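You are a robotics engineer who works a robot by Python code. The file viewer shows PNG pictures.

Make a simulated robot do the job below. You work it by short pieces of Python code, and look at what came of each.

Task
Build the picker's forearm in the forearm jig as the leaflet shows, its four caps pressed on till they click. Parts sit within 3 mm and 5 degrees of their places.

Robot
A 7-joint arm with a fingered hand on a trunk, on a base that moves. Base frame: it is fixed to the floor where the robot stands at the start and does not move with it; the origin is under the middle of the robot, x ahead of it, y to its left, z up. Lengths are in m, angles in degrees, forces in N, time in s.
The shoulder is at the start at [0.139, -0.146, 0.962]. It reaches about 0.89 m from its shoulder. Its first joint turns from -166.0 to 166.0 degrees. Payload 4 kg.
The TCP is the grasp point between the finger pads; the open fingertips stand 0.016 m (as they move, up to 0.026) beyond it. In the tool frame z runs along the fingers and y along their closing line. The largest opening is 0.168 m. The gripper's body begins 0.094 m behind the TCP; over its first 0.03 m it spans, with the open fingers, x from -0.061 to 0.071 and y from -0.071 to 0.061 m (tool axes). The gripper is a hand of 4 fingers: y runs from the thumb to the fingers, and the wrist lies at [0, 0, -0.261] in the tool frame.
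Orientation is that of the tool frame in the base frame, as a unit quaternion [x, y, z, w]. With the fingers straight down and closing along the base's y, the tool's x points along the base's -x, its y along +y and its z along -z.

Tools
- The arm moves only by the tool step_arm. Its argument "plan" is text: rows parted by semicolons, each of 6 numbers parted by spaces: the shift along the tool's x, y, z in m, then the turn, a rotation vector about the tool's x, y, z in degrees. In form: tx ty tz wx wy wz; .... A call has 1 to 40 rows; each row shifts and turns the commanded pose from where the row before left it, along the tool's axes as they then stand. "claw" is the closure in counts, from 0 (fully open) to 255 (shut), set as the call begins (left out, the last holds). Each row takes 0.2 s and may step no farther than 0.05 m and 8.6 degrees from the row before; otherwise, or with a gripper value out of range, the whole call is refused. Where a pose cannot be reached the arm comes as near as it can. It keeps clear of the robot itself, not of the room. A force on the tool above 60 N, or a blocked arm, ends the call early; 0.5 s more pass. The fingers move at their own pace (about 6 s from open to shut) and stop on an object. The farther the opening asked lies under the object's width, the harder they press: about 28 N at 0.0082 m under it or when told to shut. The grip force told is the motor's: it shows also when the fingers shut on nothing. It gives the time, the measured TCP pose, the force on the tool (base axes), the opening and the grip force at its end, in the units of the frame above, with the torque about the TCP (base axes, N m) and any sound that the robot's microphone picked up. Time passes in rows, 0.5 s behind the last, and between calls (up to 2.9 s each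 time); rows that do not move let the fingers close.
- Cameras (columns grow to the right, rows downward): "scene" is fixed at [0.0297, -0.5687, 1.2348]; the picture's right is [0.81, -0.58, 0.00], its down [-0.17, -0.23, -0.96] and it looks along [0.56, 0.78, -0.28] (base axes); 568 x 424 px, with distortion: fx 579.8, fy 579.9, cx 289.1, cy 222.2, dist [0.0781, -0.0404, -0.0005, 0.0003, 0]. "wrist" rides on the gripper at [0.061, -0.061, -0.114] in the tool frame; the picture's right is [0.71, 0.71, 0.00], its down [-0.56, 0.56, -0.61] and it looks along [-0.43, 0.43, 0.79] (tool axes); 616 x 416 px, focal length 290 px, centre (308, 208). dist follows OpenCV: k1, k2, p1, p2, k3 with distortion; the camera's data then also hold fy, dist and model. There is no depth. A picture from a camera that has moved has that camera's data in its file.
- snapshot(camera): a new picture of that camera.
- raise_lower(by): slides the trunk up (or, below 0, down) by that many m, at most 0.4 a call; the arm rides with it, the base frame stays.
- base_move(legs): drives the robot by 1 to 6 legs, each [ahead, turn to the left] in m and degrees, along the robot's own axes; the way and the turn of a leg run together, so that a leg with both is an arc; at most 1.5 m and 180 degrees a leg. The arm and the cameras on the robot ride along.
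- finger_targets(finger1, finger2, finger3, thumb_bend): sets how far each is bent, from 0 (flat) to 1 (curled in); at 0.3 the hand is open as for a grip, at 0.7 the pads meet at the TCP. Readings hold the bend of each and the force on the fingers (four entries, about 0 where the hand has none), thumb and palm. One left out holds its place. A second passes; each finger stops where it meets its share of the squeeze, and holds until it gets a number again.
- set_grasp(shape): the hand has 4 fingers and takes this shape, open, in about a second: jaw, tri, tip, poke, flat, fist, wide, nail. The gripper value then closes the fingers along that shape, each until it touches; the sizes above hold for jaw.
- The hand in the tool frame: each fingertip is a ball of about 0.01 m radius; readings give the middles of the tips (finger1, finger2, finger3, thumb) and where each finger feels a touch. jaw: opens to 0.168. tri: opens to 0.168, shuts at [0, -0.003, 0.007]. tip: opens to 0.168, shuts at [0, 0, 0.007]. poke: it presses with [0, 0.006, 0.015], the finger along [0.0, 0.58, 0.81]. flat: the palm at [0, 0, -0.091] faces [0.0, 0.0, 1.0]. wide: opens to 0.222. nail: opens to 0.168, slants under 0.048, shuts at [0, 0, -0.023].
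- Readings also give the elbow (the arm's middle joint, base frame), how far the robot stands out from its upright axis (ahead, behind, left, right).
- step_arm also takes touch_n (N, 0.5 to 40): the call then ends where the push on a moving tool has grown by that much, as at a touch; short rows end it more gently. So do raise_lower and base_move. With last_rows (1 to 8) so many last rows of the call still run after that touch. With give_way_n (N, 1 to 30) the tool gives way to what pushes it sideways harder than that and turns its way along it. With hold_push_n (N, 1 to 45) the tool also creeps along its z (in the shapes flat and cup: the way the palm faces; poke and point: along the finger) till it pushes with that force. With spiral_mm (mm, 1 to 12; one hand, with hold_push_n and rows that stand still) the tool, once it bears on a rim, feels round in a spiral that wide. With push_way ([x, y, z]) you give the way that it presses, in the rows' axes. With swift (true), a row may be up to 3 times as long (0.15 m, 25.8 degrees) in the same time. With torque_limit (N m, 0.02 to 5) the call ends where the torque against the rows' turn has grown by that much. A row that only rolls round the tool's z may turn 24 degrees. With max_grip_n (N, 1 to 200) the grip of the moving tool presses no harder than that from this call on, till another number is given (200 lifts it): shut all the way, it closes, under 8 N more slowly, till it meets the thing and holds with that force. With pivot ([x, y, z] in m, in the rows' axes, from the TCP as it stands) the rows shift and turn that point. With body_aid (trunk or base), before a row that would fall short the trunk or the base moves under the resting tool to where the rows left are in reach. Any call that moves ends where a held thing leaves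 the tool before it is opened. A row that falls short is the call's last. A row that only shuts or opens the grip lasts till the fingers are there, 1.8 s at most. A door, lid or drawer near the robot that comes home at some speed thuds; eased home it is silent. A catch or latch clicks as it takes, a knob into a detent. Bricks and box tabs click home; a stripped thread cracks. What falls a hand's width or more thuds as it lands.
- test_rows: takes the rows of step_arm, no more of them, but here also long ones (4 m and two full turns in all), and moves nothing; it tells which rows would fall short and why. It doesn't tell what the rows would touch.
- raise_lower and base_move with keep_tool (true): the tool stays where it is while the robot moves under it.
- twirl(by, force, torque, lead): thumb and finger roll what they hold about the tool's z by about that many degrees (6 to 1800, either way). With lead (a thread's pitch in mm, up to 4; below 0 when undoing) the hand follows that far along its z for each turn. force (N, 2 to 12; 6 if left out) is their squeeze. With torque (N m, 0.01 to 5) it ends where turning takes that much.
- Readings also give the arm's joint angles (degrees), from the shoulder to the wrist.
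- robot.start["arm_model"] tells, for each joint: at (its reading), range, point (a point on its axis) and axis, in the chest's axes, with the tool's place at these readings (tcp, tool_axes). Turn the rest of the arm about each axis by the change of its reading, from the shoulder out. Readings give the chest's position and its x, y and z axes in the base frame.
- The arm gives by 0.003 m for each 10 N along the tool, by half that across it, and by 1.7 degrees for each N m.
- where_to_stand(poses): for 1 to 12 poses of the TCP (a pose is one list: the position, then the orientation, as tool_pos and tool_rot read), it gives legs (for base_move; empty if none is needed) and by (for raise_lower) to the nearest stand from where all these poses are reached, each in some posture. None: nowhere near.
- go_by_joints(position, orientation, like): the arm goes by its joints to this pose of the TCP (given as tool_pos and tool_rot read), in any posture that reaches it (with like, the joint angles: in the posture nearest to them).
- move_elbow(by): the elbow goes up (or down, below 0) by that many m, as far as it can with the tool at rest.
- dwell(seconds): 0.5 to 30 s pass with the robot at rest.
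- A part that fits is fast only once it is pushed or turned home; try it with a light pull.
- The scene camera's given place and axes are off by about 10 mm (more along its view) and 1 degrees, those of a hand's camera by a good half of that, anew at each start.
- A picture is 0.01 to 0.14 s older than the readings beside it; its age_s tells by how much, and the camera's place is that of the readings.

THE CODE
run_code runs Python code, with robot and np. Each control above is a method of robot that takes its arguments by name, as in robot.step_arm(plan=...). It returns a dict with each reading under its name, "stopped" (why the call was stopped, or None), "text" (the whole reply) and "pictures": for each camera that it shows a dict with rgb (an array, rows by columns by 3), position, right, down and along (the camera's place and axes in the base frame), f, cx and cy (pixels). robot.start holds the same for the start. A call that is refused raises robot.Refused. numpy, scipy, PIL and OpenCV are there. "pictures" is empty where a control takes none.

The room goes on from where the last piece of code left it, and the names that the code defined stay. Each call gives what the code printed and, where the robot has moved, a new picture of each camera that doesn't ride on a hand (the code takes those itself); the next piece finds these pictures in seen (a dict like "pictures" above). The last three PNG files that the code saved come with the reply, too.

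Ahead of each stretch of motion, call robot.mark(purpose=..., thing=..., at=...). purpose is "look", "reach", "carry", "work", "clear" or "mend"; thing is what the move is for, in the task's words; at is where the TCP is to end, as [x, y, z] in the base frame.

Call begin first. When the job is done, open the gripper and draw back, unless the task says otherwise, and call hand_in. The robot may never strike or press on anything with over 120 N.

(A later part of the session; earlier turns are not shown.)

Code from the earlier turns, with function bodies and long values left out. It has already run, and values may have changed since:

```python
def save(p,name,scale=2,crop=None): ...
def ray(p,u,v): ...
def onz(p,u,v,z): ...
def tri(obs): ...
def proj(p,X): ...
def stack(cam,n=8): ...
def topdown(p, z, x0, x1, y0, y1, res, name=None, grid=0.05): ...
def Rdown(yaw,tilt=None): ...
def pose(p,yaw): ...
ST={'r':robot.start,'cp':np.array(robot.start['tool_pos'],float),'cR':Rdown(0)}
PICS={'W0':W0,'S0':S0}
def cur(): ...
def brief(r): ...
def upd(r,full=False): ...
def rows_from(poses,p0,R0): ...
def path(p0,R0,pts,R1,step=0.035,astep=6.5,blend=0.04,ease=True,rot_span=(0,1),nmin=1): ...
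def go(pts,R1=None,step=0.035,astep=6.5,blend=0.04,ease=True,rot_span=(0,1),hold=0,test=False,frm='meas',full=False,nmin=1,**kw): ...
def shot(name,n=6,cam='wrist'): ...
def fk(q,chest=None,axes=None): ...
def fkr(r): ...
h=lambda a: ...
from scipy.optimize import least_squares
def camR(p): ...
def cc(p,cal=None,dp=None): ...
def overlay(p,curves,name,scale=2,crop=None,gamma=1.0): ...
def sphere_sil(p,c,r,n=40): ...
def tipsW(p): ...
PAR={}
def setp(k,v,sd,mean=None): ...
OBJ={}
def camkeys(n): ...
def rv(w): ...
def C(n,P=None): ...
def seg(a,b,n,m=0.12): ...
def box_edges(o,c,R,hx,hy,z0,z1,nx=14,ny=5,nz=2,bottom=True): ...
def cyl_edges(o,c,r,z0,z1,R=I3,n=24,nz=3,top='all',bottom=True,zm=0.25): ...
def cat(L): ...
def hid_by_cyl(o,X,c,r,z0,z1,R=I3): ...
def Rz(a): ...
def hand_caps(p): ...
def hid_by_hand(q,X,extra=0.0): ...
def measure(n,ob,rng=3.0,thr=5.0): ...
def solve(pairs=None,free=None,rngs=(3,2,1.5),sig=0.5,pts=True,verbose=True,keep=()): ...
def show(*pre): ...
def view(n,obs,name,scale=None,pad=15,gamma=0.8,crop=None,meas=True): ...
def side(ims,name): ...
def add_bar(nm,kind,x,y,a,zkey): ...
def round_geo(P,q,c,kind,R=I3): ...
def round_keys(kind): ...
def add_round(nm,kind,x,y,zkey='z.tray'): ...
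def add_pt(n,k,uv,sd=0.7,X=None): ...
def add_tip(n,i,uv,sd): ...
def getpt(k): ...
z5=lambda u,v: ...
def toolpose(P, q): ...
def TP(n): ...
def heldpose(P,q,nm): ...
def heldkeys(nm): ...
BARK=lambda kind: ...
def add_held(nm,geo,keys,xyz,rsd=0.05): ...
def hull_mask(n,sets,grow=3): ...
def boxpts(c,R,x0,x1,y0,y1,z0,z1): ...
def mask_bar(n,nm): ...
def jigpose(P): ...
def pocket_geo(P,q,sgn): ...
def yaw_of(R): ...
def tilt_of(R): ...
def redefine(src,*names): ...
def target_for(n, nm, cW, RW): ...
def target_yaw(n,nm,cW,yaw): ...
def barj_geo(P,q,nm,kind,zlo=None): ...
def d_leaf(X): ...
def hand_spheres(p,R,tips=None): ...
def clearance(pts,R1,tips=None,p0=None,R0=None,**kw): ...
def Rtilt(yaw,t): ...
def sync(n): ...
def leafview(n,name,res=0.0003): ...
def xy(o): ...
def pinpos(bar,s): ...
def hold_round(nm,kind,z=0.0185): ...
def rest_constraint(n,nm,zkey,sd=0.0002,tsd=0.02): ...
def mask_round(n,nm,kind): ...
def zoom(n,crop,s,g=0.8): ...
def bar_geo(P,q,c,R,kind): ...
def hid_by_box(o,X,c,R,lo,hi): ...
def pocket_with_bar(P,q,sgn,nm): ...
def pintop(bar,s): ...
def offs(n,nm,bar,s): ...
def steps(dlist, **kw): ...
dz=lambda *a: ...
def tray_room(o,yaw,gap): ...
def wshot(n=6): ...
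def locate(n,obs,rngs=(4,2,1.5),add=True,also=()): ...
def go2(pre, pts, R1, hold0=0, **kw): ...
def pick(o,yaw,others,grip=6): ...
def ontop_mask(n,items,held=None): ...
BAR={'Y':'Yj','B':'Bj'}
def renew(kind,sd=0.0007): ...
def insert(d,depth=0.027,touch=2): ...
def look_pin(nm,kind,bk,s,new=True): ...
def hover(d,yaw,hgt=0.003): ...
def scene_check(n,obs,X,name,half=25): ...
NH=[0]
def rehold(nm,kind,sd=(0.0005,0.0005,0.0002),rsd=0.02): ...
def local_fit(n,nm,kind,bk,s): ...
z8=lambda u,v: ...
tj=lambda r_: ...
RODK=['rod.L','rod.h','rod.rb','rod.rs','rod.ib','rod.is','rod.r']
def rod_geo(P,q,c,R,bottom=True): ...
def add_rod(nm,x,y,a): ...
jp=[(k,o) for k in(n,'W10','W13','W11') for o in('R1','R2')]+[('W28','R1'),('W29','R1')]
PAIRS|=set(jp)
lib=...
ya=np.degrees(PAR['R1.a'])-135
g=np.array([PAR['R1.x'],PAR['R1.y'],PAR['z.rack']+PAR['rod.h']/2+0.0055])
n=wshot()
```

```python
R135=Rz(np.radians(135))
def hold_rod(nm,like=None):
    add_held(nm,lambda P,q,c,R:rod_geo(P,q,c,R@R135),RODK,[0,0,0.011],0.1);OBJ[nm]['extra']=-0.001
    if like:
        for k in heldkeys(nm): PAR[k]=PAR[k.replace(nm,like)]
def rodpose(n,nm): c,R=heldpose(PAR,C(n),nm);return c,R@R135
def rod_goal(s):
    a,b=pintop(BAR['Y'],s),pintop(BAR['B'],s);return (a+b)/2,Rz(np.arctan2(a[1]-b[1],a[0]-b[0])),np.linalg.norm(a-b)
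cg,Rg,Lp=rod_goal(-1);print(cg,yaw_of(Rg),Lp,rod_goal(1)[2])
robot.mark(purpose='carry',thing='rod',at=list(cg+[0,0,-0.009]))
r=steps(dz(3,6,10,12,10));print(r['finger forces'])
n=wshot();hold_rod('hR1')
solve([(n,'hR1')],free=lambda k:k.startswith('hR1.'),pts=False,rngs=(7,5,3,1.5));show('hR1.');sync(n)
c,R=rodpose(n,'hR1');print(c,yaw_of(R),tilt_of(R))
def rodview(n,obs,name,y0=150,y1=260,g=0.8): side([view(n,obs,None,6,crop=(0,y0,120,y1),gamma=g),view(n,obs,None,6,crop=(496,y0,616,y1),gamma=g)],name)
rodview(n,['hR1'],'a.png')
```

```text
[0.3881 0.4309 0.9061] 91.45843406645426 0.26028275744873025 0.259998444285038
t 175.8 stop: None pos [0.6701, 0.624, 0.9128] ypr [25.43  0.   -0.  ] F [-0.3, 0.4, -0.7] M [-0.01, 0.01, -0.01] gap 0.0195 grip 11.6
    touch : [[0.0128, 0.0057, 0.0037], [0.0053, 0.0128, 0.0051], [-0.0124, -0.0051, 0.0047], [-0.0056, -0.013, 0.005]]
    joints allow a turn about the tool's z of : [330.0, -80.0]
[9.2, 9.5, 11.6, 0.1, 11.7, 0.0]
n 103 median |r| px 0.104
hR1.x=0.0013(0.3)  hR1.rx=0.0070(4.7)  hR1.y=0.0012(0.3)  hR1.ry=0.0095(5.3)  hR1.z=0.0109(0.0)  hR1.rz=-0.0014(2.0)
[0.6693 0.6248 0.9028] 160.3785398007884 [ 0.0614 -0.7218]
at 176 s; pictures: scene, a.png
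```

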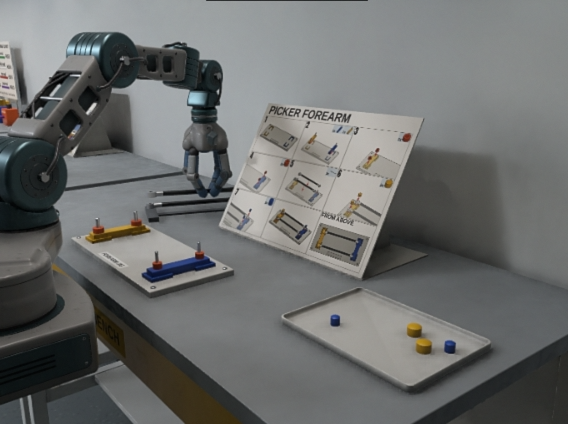

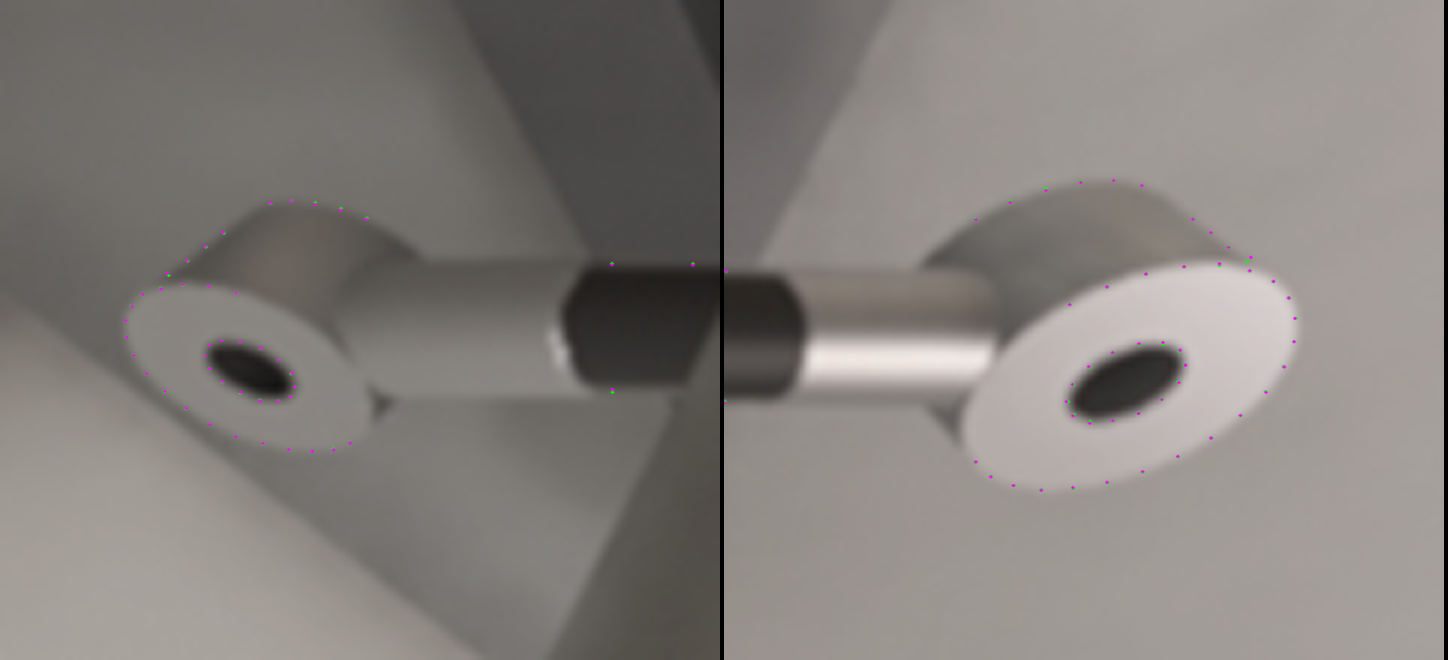

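```python
def rod_target(n,nm,cW,RW): return target_for(n,nm,cW,RW@R135.T)
def rod_clear(pts,R1,**kw):
    m=1;mz=9
    for p,R in path(ST['cp'],ST['cR'],np.atleast_2d(pts),R1,step=0.01,astep=2,**kw):
        S=p+R.apply(np.outer(np.linspace(-0.135,0.135,30),[0.707,0.707,0])+[0,0,0.006]);m=min(m,d_leaf(S).min()-0.01)
        if S[:,0].min()<0.49: mz=min(mz,S[:,2].min()-0.006)
    print('rod-leaflet',round(m,3),'lowest over jig',round(mz,3));return m,mz
PAIRS.add((n,'hR1'))
p,Rn=rod_target(n,'hR1',cg+[0,0,0.028],Rg)
pts=[[0.56,0.64,0.96],[0.42,0.52,0.96],p];kw=dict(blend=0.08,rot_span=(0.22,0.97))
b_=clearance(pts,Rn,**kw);m,mz=rod_clear(pts,Rn,**kw);assert b_['leaf'][0]>0.015 and m>0.02 and mz>0.92
r=go2([],pts,Rn,step=0.03,**kw);print(r['joint angles'],r['finger forces'])
def mask_rod(n,nm):
    c,R=rodpose(n,nm);t=np.linspace(0,2*np.pi,30)
    hull_mask(n,[boxpts(c,R,-.125,.125,-.005,.005,0.001,.011)]+[c+np.vstack([np.c_[s*.13+r_*np.cos(t),r_*np.sin(t),0*t+z] for z in(0,.012)])@R.T for s,r_ in((1,.012),(-1,.009))])
# pins with their spacers as one model
def stack_geo(P,q,bar,bk,sp):
    o=q['position'];c=np.array([P[bar+'.x'],P[bar+'.y'],P['J.z']]);R=Rz(P[bar+'.a']);kind={'Y':'L','B':'S'}[bk]
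    X,T,V=barj_geo(P,q,bar,bk);L=[]
    for s in(1,-1):
        pc=c+R@np.array([s*P['bar.p']/2,0,0]);sc=pc+[P['%s%d.x'%(sp,s+1)],P['%s%d.y'%(sp,s+1)],P['sp.z']]
        V&=~hid_by_cyl(o,X,sc,P['k.r'+kind]+0.0015,-0.002,0.0115)
        a=cyl_edges(o,sc,P['k.r'+kind],0,P['k.h'+kind]);a[2][:]&=~hid_by_cyl(o,a[0],pc,P['pin.r'+bk]+0.0015,0.026,0.047);L.append(a)
    return cat([(X,T,V)]+L)
setp('sp.z',0.016,0.001)
def renew_stack(bk):
    nm=renew(bk);sp=nm+'.s'
    for s in(0,2):
        for a in 'xy': setp('%s%d.%s'%(sp,s,a),0,0.00025)
    OBJ[nm]={'fn':lambda P,q:stack_geo(P,q,nm,bk,sp),'keys':[nm+'.x',nm+'.y',nm+'.a','J.z','bar.l','bar.w','bar.h','bar.p','pin.r'+bk,'pin.h','pin.t'+bk,'sp.z']+['%s%d.%s'%(sp,s,a) for s in(0,2) for a in 'xy']};return nm
def rod_offs(n,nm,s):
    c,R=rodpose(n,nm);dY=c+R@[0.13,0,0]-pintop(BAR['Y'],s);dB=c-R@[0.13,0,0]-pintop(BAR['B'],s);print('eye offsets mm Y',(dY*1000).round(2),'B',(dB*1000).round(2),'roll,pitch',tilt_of(R).round(2));return dY,dB
n=wshot();mask_rod(n,'hR1');by_,bb_=renew_stack('Y'),renew_stack('B')
locate(n,[by_,bb_,'plate','qY','qB','hR1'],also=(by_+'.',bb_+'.'));solve(rngs=(2,1.5));show(by_+'.',bb_+'.','hR1','sp.');rod_offs(n,'hR1',-1);sync(n)
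view(n,[by_,bb_,'plate','qY','qB','hR1'],'a.png',2,crop=(0,0,616,416))
side([view(n,[by_,bb_,'qY','qB','hR1'],None,5,crop=cr) for cr in((0,120,140,280),(470,120,610,280))],'b.png')
```

```text
{'leaf': (0.0457, 'f4.1', array([0.668, 0.625, 0.915])), 'wall': (0.1599, 'body', array([0.668, 0.625, 0.915])), 'table': (0.0485, 'f3.2', array([0.668, 0.625, 0.915]))}
rod-leaflet 0.031 lowest over jig 0.924
t 179.8 stop: None pos [0.3878, 0.4293, 0.9438] ypr [-43.69  -0.21  -0.7 ] F [0.0, -0.5, 0.1] M [0.0, -0.01, -0.01] gap 0.0191 grip 12.3
    touch : [[0.0122, 0.0044, 0.0059], [0.0049, 0.0134, 0.0047], [-0.0129, -0.0047, 0.0052], [-0.0047, -0.0127, 0.0047]]
    joints allow a turn about the tool's z of : [220.0, -120.0]
[-86.3, 89.7, -17.2, 134.0, 1.5, 62.9, -49.8] [9.4, 9.3, 11.9, 0.0, 11.6, 0.0]
n 297 median |r| px 0.2
W50 {'Yk5': 61, 'Bk6': 58, 'plate': 63, 'qY': 19, 'qB': 15, 'hR1': 81} d mm [-0.1  0.7 -0.1]
n 7695 median |r| px 0.112
Yk5.x=0.4247(0.2)  Yk5.y=0.5618(0.4)  Yk5.a=0.0226(8.3)  Yk5.s0.x=0.0002(0.2)  Yk5.s0.y=-0.0001(0.2)  Yk5.s2.x=0.0000(0.2)  Yk5.s2.y=0.0000(0.2)
Bk6.x=0.4318(0.2)  Bk6.y=0.3019(0.4)  Bk6.a=0.0282(8.9)  Bk6.s0.x=0.0002(0.1)  Bk6.s0.y=0.0000(0.2)  Bk6.s2.x=0.0000(0.2)  Bk6.s2.y=0.0000(0.2)
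hR1.x=0.0009(0.3)  hR1.rx=0.0079(4.6)  hR1.y=0.0008(0.4)  hR1.ry=0.0132(5.2)  hR1.z=0.0108(0.6)  hR1.rz=0.0016(2.5)
sp.z=0.0161(0.3)
eye offsets mm Y [-0.58 -0.42 27.68] B [-1.03 -0.16 26.96] roll,pitch [-0.03 -0.16]
at 180 s; pictures: scene, a.png, b.png
```

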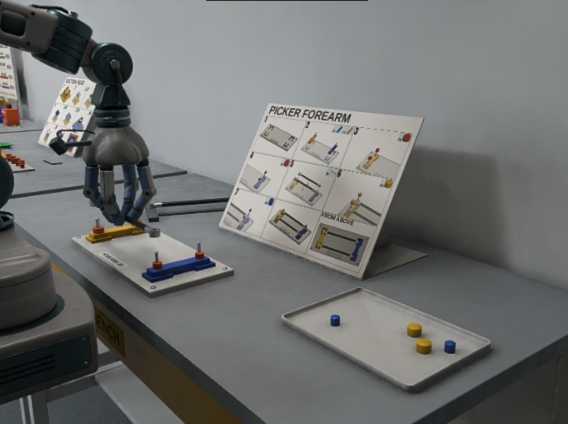

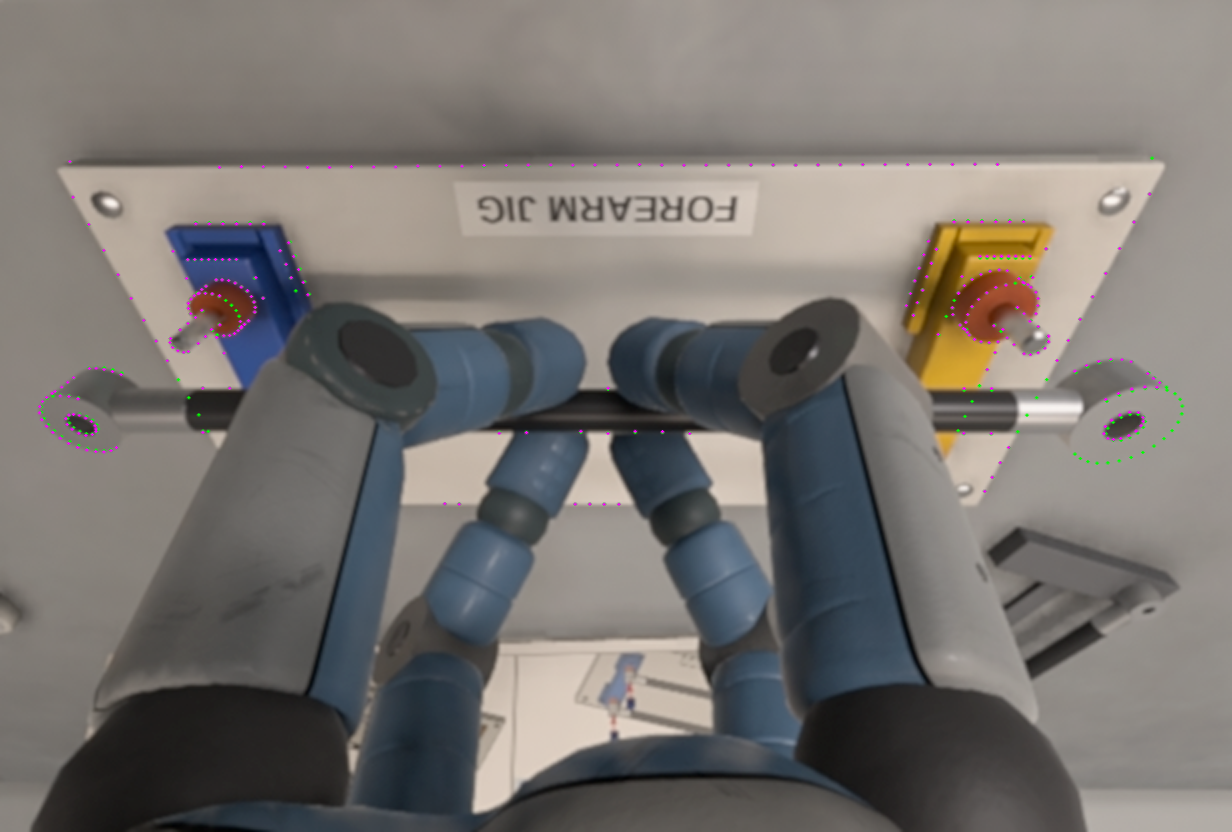

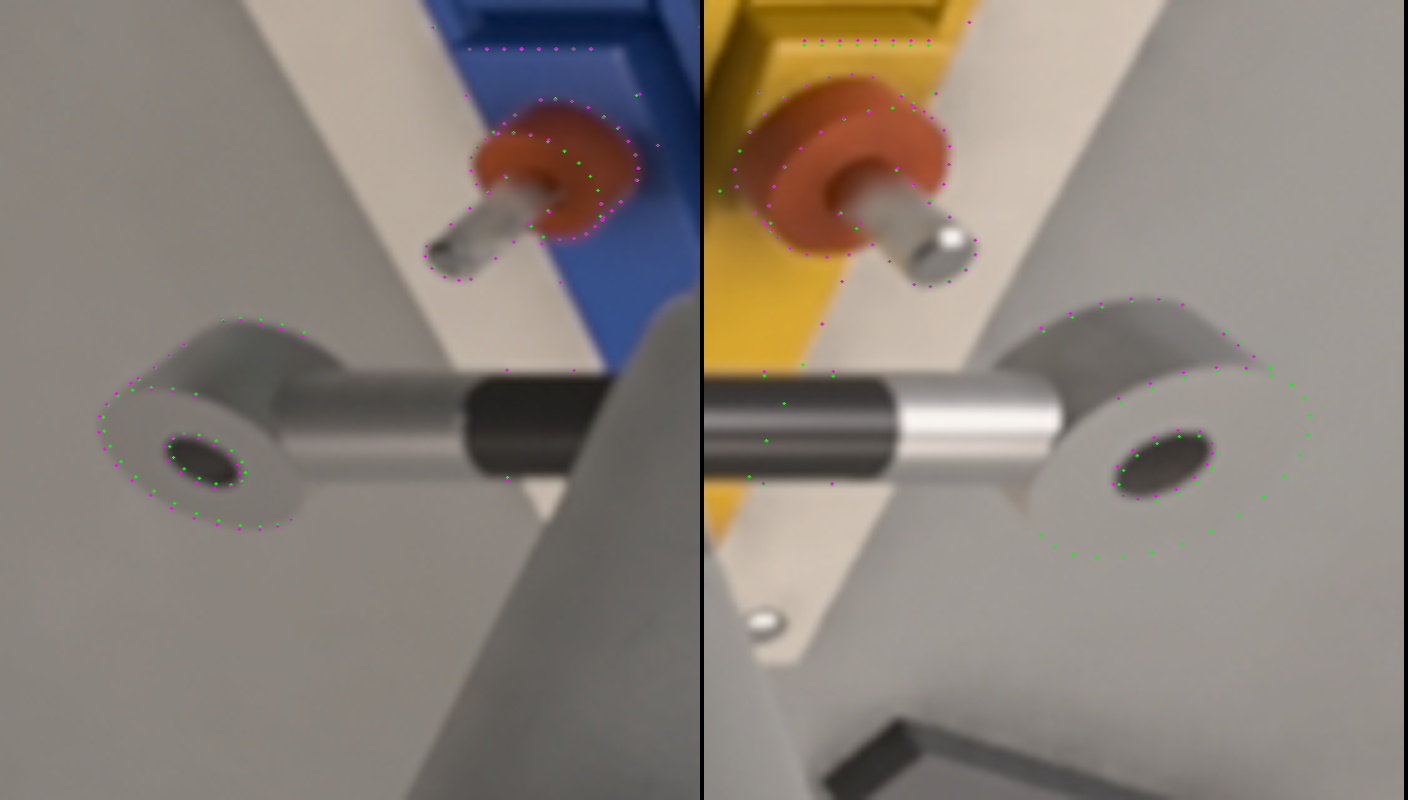

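```python
def rod_fit(n,old,s,extra_obs=()):
    PAIRS.discard((n,old));NH[0]+=1;nm='hR_%d'%NH[0];hold_rod(nm,old)
    obs=[BAR['Y'],BAR['B'],'plate','qY','qB',nm]+list(extra_obs)
    locate(n,obs,also=(nm+'.',),rngs=(3,2,1.5));solve(rngs=(1.5,));dd=rod_offs(n,nm,s);sync(n);return nm,dd
nm,dd=rod_fit(n,'hR1',-1)
cg,Rg,Lp=rod_goal(-1);p,Rn=rod_target(n,nm,cg+[0,0,0.003],Rg)
r=go([p+[0,0,0.01],p],Rn,frm='cmd',step=0.008,blend=0.004);print(r['joint angles'])
n=wshot();mask_rod(n,nm);nm,dd=rod_fit(n,nm,-1)
side([view(n,[by_,bb_,'qY','qB',nm],None,5,crop=cr) for cr in((0,120,140,280),(470,120,610,280))],'b.png')
```

```text
n 303 median |r| px 0.102
W50 {'Yk5': 61, 'Bk6': 58, 'plate': 63, 'qY': 19, 'qB': 15, 'hR_3': 87} d mm [-0.1  0.7 -0.2]
n 7692 median |r| px 0.106
eye offsets mm Y [-0.3  -0.4  26.91] B [-1.08 -0.15 27.59] roll,pitch [-0.67  0.15]
t 181.5 stop: None pos [0.3883, 0.4302, 0.9195] ypr [-43.54   0.17  -0.43] F [0.3, 0.1, -0.1] M [-0.01, 0.01, -0.01] gap 0.0185 grip 12.5
    touch : [[0.0131, 0.0048, 0.005], [0.0047, 0.0133, 0.0045], [-0.0125, -0.0052, 0.0053], [-0.0048, -0.0126, 0.0042]]
    joints allow a turn about the tool's z of : [220.0, -120.0]
[-85.6, 89.3, -14.7, 137.1, 1.0, 57.8, -49.6]
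n 288 median |r| px 0.11
W51 {'Yk5': 53, 'Bk6': 50, 'plate': 65, 'qY': 20, 'qB': 14, 'hR_4': 86} d mm [ 0.  -0.5  1.2]
n 7978 median |r| px 0.106
eye offsets mm Y [0.46 0.07 3.24] B [-0.23  0.13  2.57] roll,pitch [-0.23 -0.15]
at 182 s; pictures: scene, b.png
```

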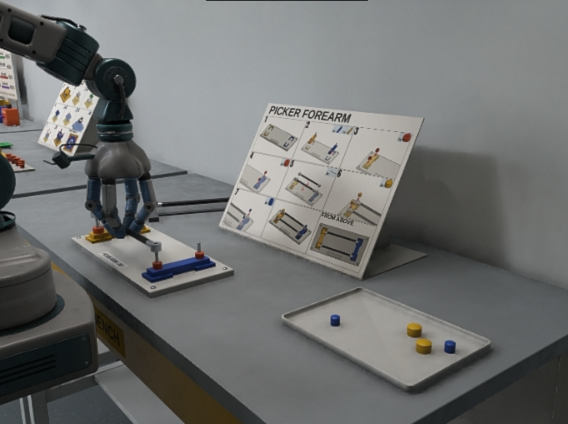

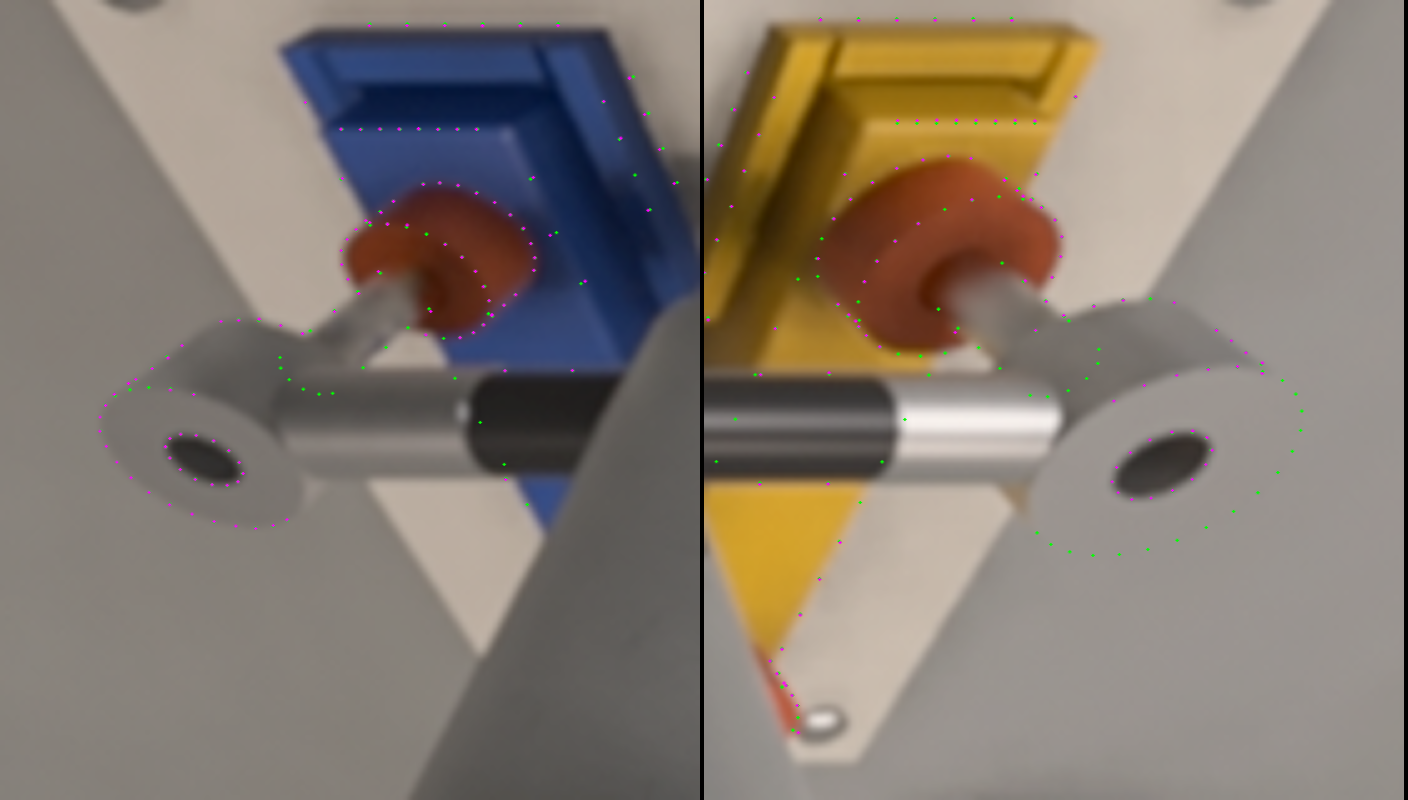

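```python
def rod_insert(n,nm,s):
    cg,Rg,Lp=rod_goal(s);c,R=rodpose(n,nm);p,Rn=rod_target(n,nm,cg,Rz(np.radians(yaw_of(Rg)-yaw_of(R)))@R)
    P=[(p+[0,0,z/1000],Rn) for z in(2,0.7,-0.6,-1.9,-3.5,-6,-9,-12.5,-16,-18.3,-19.8)]
    r=upd(robot.step_arm(plan='; '.join(rows_from(P,ST['cp'],ST['cR'])),touch_n=2.5));ST['cp'],ST['cR']=P[-1][0].copy(),Rn
    if r['stopped']: ST['cp'][2]=r['tool_pos'][2]
    print('depth mm',round((p[2]-r['tool_pos'][2])*1000,1),r['finger forces'])
rod_insert(n,nm,-1)
n=wshot();mask_rod(n,nm);NH[0]+=1;nm3='hR_%d'%NH[0];hold_rod(nm3,nm);locate(n,['plate','qY','qB',nm3],also=(nm3+'.',),add=False);rod_offs(n,nm3,-1)
side([view(n,[nm3],None,5,crop=cr) for cr in((0,120,140,280),(470,120,610,280))],'b.png')
```

```text
t 184.5 stop: stopped in row 11: the force on the tool changed by as much as was asked; the commanded pose now lies on the row's line, as far along as the tool got pos [0.3885, 0.4295, 0.8978] ypr [-43.54   0.17  -0.43] F [0.3, 0.0, 0.1] M [0.0, -0.03, 0.02] gap 0.0185 grip 11.7
    touch : [[0.0125, 0.0054, 0.0045], [0.0044, 0.0133, 0.0059], [-0.0126, -0.0051, 0.0047], [-0.0048, -0.0128, 0.0045]]
    joints allow a turn about the tool's z of : [220.0, -120.0]
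    stopped in row 11 : the force on the tool changed by as much as was asked; the commanded pose now lies on the row's line, as far along as the tool got
depth mm 19.3 [9.8, 9.2, 12.4, 0.0, 11.4, 0.1]
n 188 median |r| px 0.201
W52 {'plate': 59, 'qY': 23, 'qB': 19, 'hR_5': 87} d mm [ 0.  -1.1 -0.4]
eye offsets mm Y [  0.59   0.57 -19.65] B [  0.11   0.63 -19.37] roll,pitch [0.12 0.06]
at 184 s; pictures: scene, b.png
```

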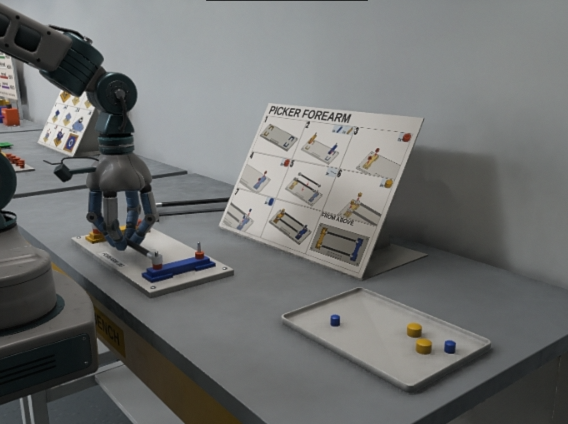

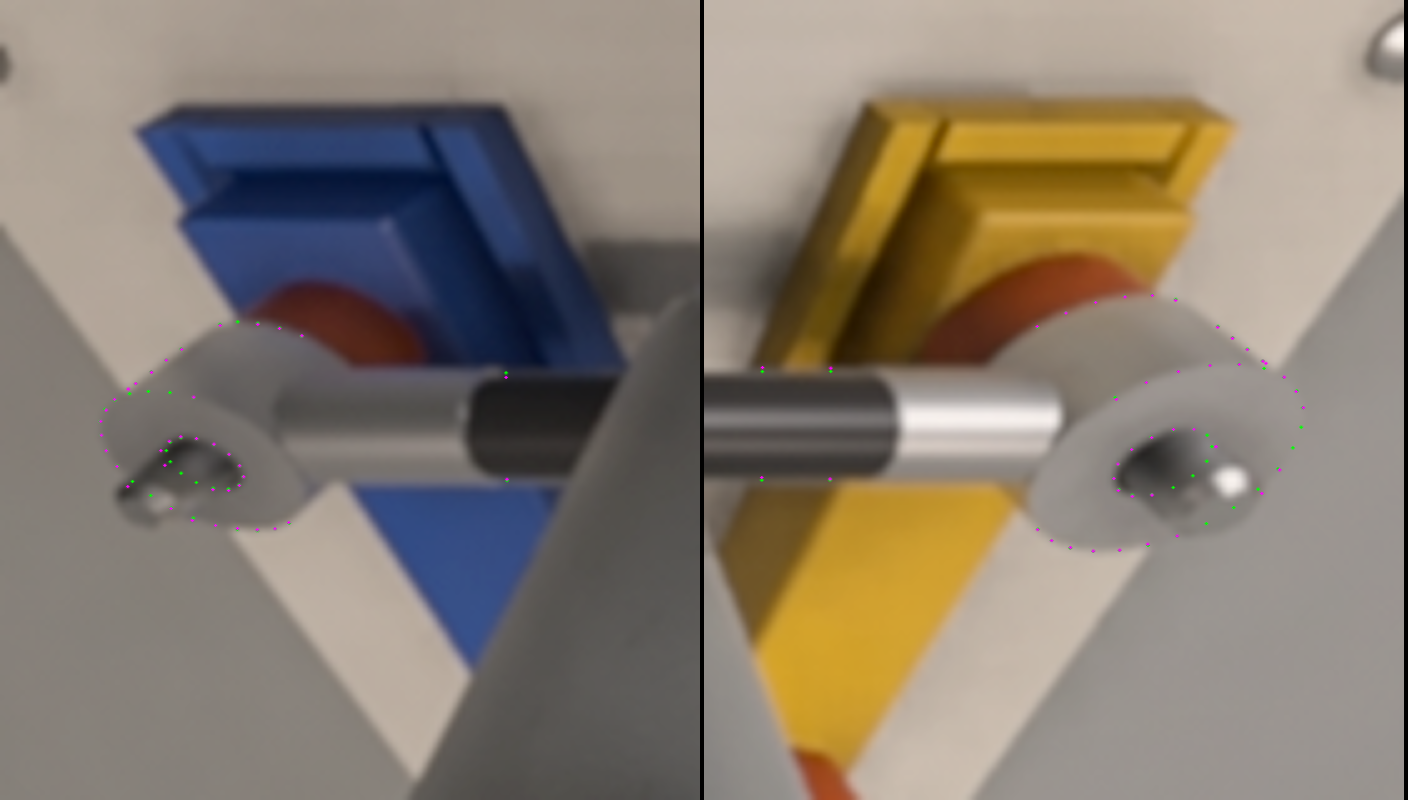

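```python
robot.mark(purpose='clear',thing='rod',at=list(ST['cp']+[0,0,0.04]))
r=steps(dz(0,0,0,0,3,8,13,16),claw=190)
ya=np.degrees(PAR['R2.a'])-135;g=np.array([PAR['R2.x'],PAR['R2.y'],PAR['z.rack']+PAR['rod.h']/2+0.0058]);print(g,ya)
robot.mark(purpose='reach',thing='rod',at=list(g))
pts=[[0.42,0.48,0.96],[0.54,0.64,0.955],g+[0,0,0.06],g+[0,0,0.024]];kw=dict(blend=0.05,rot_span=(0.02,0.9))
b_=clearance(pts,Rdown(ya),**kw);assert b_['leaf'][0]>0.02
r=go2([],pts,Rdown(ya),step=0.035,astep=8,**kw);print(r['joint angles'])
OBJ['R2']['extra']=-0.002
n=wshot();locate(n,['R2'],rngs=(6,4,2,1.5));solve(rngs=(1.5,));show('R2');sync(n)
ya=np.degrees(PAR['R2.a'])-135;g=np.array([PAR['R2.x'],PAR['R2.y'],PAR['z.rack']+PAR['rod.h']/2+0.0058]);print(ST['cp']-g,(ST['cR']*Rdown(ya).inv()).as_rotvec(degrees=True))
view(n,['R2'],'a.png',2,crop=(0,0,616,416));
```

```text
t 187.4 stop: None pos [0.3882, 0.4301, 0.9386] ypr [-43.07   0.21  -0.53] F [0.4, 0.6, -0.5] M [0.0, 0.05, 0.03] gap 0.045 grip 0.1
    joints allow a turn about the tool's z of : [220.0, -120.0]
[0.6919 0.6863 0.8724] -154.52479884715083
{'leaf': (0.0901, 'f2.1', array([0.658, 0.676, 0.937])), 'wall': (0.1269, 'f1.1', array([0.692, 0.686, 0.896])), 'table': (0.0299, 'f1.2', array([0.692, 0.686, 0.896]))}
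t 191.6 stop: None pos [0.6912, 0.6869, 0.8958] ypr [-154.12    0.16    0.2 ] F [-0.5, -0.3, -0.3] M [-0.01, -0.01, 0.0] gap 0.0448 grip 0.0
    joints allow a turn about the tool's z of : [110.0, -320.0]
[-57.5, 28.9, 57.1, 39.5, -2.4, 83.4, 96.5]
n 73 median |r| px 0.094
W53 {'R2': 73} d mm [-0.1  1.2 -0.3]
n 8088 median |r| px 0.105
R2.x=0.6920(0.3)  R2.y=0.6859(0.3)  R2.a=-0.3410(1.2)
[-0.0002  0.0012  0.0226] [0.2778 0.2722 0.4382]
at 192 s; pictures: scene, a.png
```

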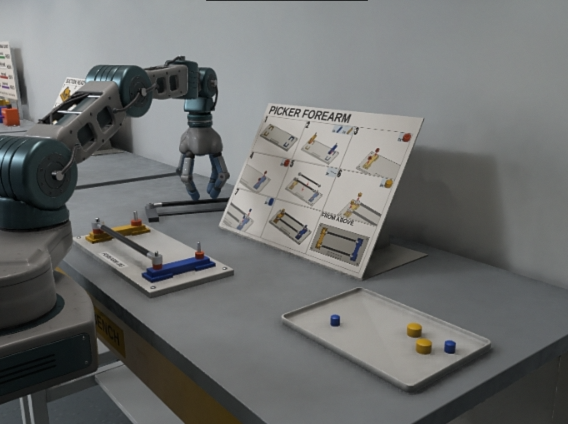

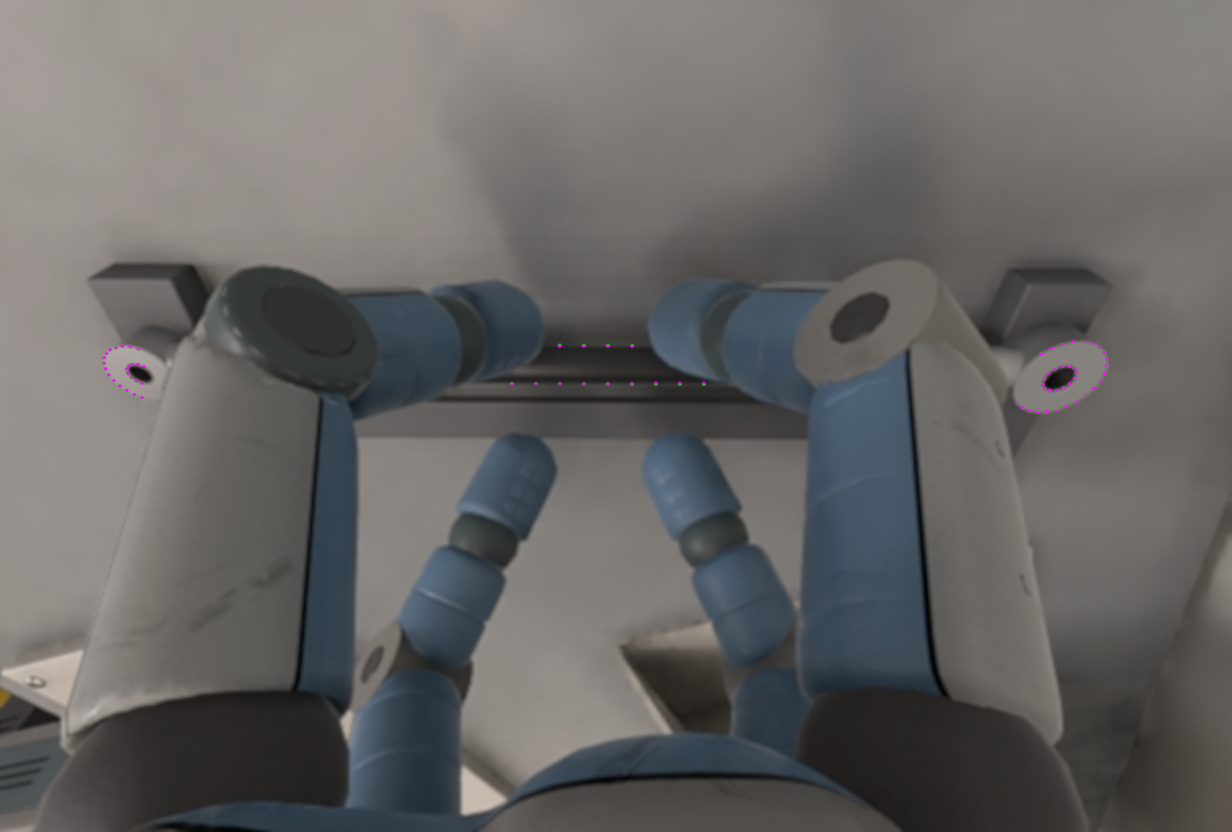

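```python
r=go([g+[0,0,0.014],g],Rdown(ya),frm='cmd',step=0.006,blend=0.004,touch_n=3);assert not r['stopped']
r=go(ST['cp'],frm='cmd',claw=255,max_grip_n=12,hold=2);print(r['finger forces'])
assert min(r['finger forces'][i] for i in(0,1,2,4))>5
cg,Rg,Lp=rod_goal(1)
robot.mark(purpose='carry',thing='rod',at=list(cg+[0,0,-0.009]))
r=steps(dz(3,6,10,12,10));print(r['finger forces'])
n=wshot();hold_rod('hR2')
solve([(n,'hR2')],free=lambda k:k.startswith('hR2.'),pts=False,rngs=(7,5,3,1.5));show('hR2.');sync(n)
c,R=rodpose(n,'hR2');print(c,yaw_of(R),tilt_of(R));rodview(n,['hR2'],'a.png')
p,Rn=rod_target(n,'hR2',cg+[0,0,0.026],Rg)
pts=[[0.57,0.67,0.96],[0.48,0.55,0.96],p];kw=dict(blend=0.08,rot_span=(0.03,0.97))
b_=clearance(pts,Rn,**kw);m,mz=rod_clear(pts,Rn,**kw)
```

```text
t 193.3 stop: None pos [0.6906, 0.6852, 0.8722] ypr [-154.57   -0.27   -0.17] F [-0.2, -0.1, 1.1] M [-0.03, 0.0, 0.0] gap 0.0448 grip 0.2
    touch : [None, None, [-0.0316, 0.0037, 0.0179], None]
    joints allow a turn about the tool's z of : [120.0, -270.0]
t 195.5 stop: None pos [0.6905, 0.6852, 0.8721] ypr [-154.57   -0.27   -0.17] F [-0.2, 0.4, 0.0] M [0.0, 0.03, 0.03] gap 0.0181 grip 12.0
    mean force : [-0.09, -0.11, 0.33]
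    touch : [[0.012, 0.0048, 0.0055], [0.0053, 0.013, 0.0051], [-0.0125, -0.005, 0.0044], [-0.005, -0.0116, 0.0049]]
    joints allow a turn about the tool's z of : [120.0, -270.0]
[9.3, 9.6, 10.7, 0.1, 11.2, 0.0]
t 196.9 stop: None pos [0.689, 0.6866, 0.9131] ypr [-154.57   -0.27   -0.17] F [0.6, 1.0, -1.1] M [-0.01, 0.0, -0.04] gap 0.0182 grip 12.2
    touch : [[0.0116, 0.0052, 0.0043], [0.0056, 0.0135, 0.0052], [-0.0129, -0.005, 0.0048], [-0.0046, -0.0121, 0.0056]]
    joints allow a turn about the tool's z of : [110.0, -270.0]
[9.0, 9.5, 10.6, 0.1, 11.2, 0.0]
n 88 median |r| px 0.089
hR2.x=0.0012(0.3)  hR2.rx=0.0028(5.0)  hR2.y=0.0015(0.3)  hR2.ry=0.0142(6.2)  hR2.z=0.0104(0.1)  hR2.rz=0.0050(2.3)
[0.6916 0.6857 0.9034] -19.24662214950989 [ 0.4888 -0.9907]
{'leaf': (0.1042, 'f2.1', array([0.671, 0.684, 0.921])), 'wall': (0.1395, 'body', array([0.688, 0.686, 0.915])), 'table': (0.0486, 'f3.2', array([0.688, 0.686, 0.915]))}
rod-leaflet 0.145 lowest over jig 0.927
at 197 s; pictures: scene, a.png
```

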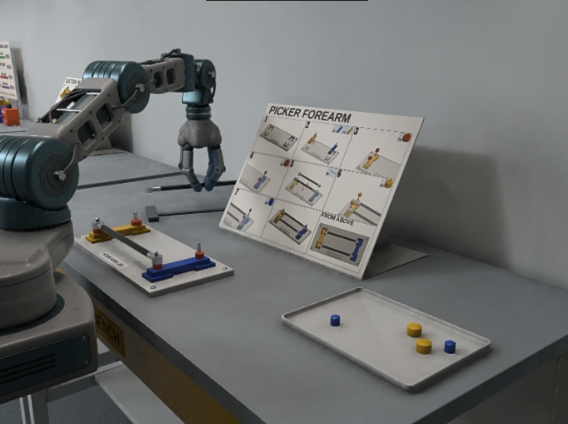

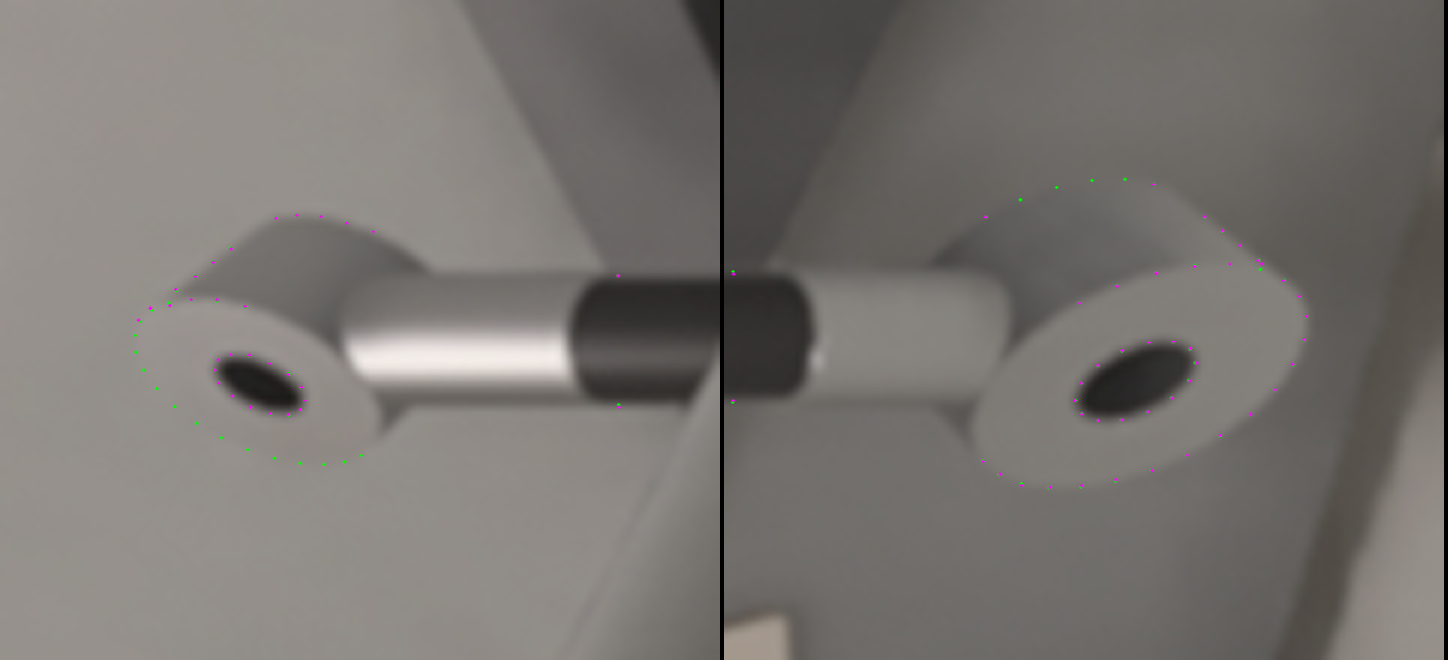

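```python
r=go2([],pts,Rn,step=0.03,astep=7.5,**kw);print(r['joint angles'],r['finger forces'])
def mask_placed(n,sides):
    t=np.linspace(0,2*np.pi,30);sets=[];q=C(n)
    for s in sides:
        c,R,_=rod_goal(s);c=c-[0,0,0.0197]
        sets+=[boxpts(c,R,x0,x0+0.05,-.005,.005,0.001,.011) for x0 in np.arange(-.125,.12,0.05)]+[c+np.vstack([np.c_[u*.13+r_*np.cos(t),r_*np.sin(t),0*t+z] for z in(0,.012)])@R.T for u,r_ in((1,.012),(-1,.009))]
    sets=[s for s in sets if ((s-q['position'])@q['along']).min()>0.02]
    old=PICS[n].get('mask');hull_mask(n,sets)
    if old is not None: PICS[n]['mask']|=old
n=wshot();mask_rod(n,'hR2');mask_placed(n,[-1]);by_,bb_=renew_stack('Y'),renew_stack('B')
locate(n,[by_,bb_,'plate','qY','qB'],also=(by_+'.',bb_+'.'));nm,dd=rod_fit(n,'hR2',1);show(by_+'.',bb_+'.');print(rod_goal(1)[2])
view(n,[by_,bb_,'plate','qY','qB',nm],'a.png',2,crop=(0,0,616,416))
side([view(n,[by_,bb_,'qY','qB',nm],None,5,crop=cr) for cr in((0,100,140,260),(470,100,610,260))],'b.png')
```

```text
t 201.0 stop: None pos [0.4694, 0.433, 0.9429] ypr [-43.8   -0.32  -0.75] F [1.0, -0.7, 0.0] M [0.01, 0.01, -0.01] gap 0.0189 grip 11.9
    touch : [[0.0126, 0.005, 0.0054], [0.0047, 0.0132, 0.0061], [-0.0135, -0.0049, 0.0055], [-0.0045, -0.0118, 0.0053]]
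    joints allow a turn about the tool's z of : [220.0, -130.0]
[-70.5, 71.1, -9.2, 126.7, 1.5, 62.1, -46.7] [7.9, 8.8, 11.8, 0.1, 13.0, 0.0]
n 188 median |r| px 0.121
W55 {'Yk7': 65, 'Bk8': 67, 'plate': 22, 'qY': 21, 'qB': 13} d mm [-0.4  1.3  0. ]
n 216 median |r| px 0.124
W55 {'Yk7': 65, 'Bk8': 67, 'plate': 22, 'qY': 21, 'qB': 13, 'hR_6': 28} d mm [-0.4  1.3  0. ]
n 8304 median |r| px 0.105
eye offsets mm Y [-1.25 -1.06 29.72] B [ 2.22  0.08 23.63] roll,pitch [ 0.48 -1.34]
Yk7.x=0.4243(0.3)  Yk7.y=0.5621(0.2)  Yk7.a=0.0244(3.8)  Yk7.s0.x=-0.0000(0.2)  Yk7.s0.y=0.0000(0.2)  Yk7.s2.x=0.0003(0.1)  Yk7.s2.y=-0.0001(0.2)
Bk8.x=0.4316(0.3)  Bk8.y=0.3014(0.2)  Bk8.a=0.0188(3.6)  Bk8.s0.x=0.0000(0.2)  Bk8.s0.y=0.0000(0.2)  Bk8.s2.x=0.0002(0.2)  Bk8.s2.y=-0.0000(0.2)
0.26094637662959064
at 201 s; pictures: scene, a.png, b.png
```

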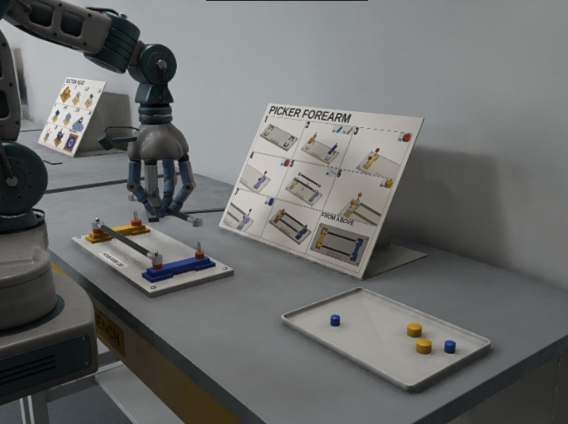

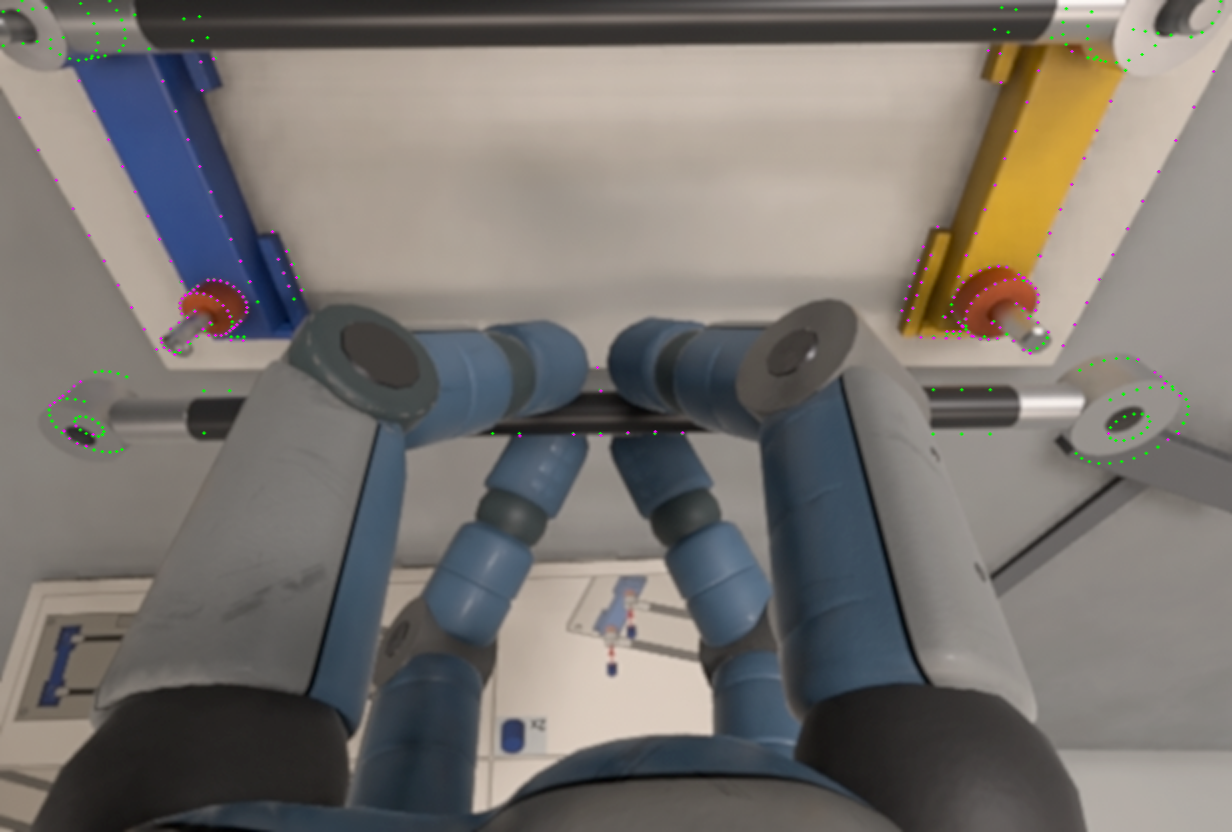

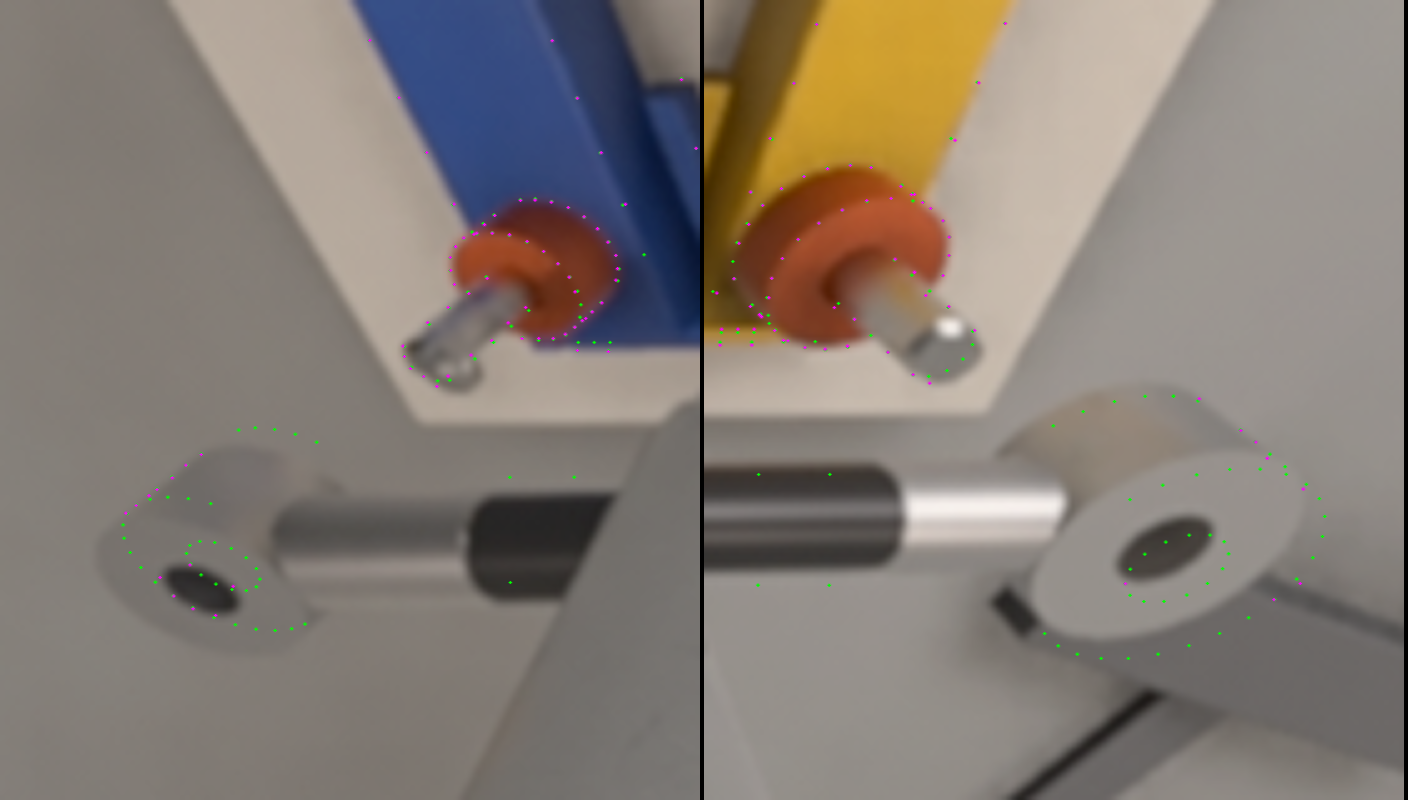

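```python
from scipy.ndimage import label
def rod_init(n,nm):
    q=C(n);g_=PICS[n]['rgb'].astype(float).mean(2);T=[]
    def holes(P): c,R=heldpose(P,C(n,P),nm);R=R@R135;return proj(q,np.array([c+R@[s*0.13,0,0.0123] for s in(1,-1)]))
    for u,v in holes(PAR).round().astype(int):
        w=g_[v-13:v+14,u-18:u+19];m=w<0.5*(np.median(w)+w[6:-6,8:-8].min());lb,k=label(m)
        cs=[np.argwhere(lb==i+1) for i in range(k)];cs=[c for c in cs if len(c)>30];c=min(cs,key=lambda c:np.linalg.norm(c.mean(0)-[13,18])).mean(0);T.append([u-18+c[1],v-13+c[0]])
    ks=heldkeys(nm);x0=np.array([PAR[k] for k in ks])
    def f(x):
        P=dict(PAR);P.update(zip(ks,x));return np.r_[(holes(P)-T).ravel(),(x-x0)/np.array([.005,.005,.005,.03,.03,.05])*0.3]
    PAR.update(zip(ks,least_squares(f,x0,x_scale=0.001).x))
PAIRS.discard((n,nm));hold_rod('hRt','hR2');rod_init(n,'hRt');mask_rod(n,'hRt');mask_placed(n,[-1])
nm,dd=rod_fit(n,'hRt',1);show(nm+'.')
side([view(n,[by_,bb_,'qY','qB',nm],None,5,crop=cr) for cr in((0,100,140,260),(470,100,610,260))],'b.png')
```

```text
n 291 median |r| px 0.102
W55 {'Yk7': 65, 'Bk8': 67, 'plate': 22, 'qY': 21, 'qB': 13, 'hR_7': 103} d mm [-0.4  1.2  0. ]
n 8381 median |r| px 0.105
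eye offsets mm Y [ 0.47  1.7  24.62] B [ 0.46  2.7  29.54] roll,pitch [0.05 1.08]
hR_7.x=0.0013(0.3)  hR_7.rx=-0.0100(5.1)  hR_7.y=0.0015(0.3)  hR_7.ry=-0.0005(5.7)  hR_7.z=0.0103(0.6)  hR_7.rz=0.0078(2.4)
at 201 s; pictures: b.png
```

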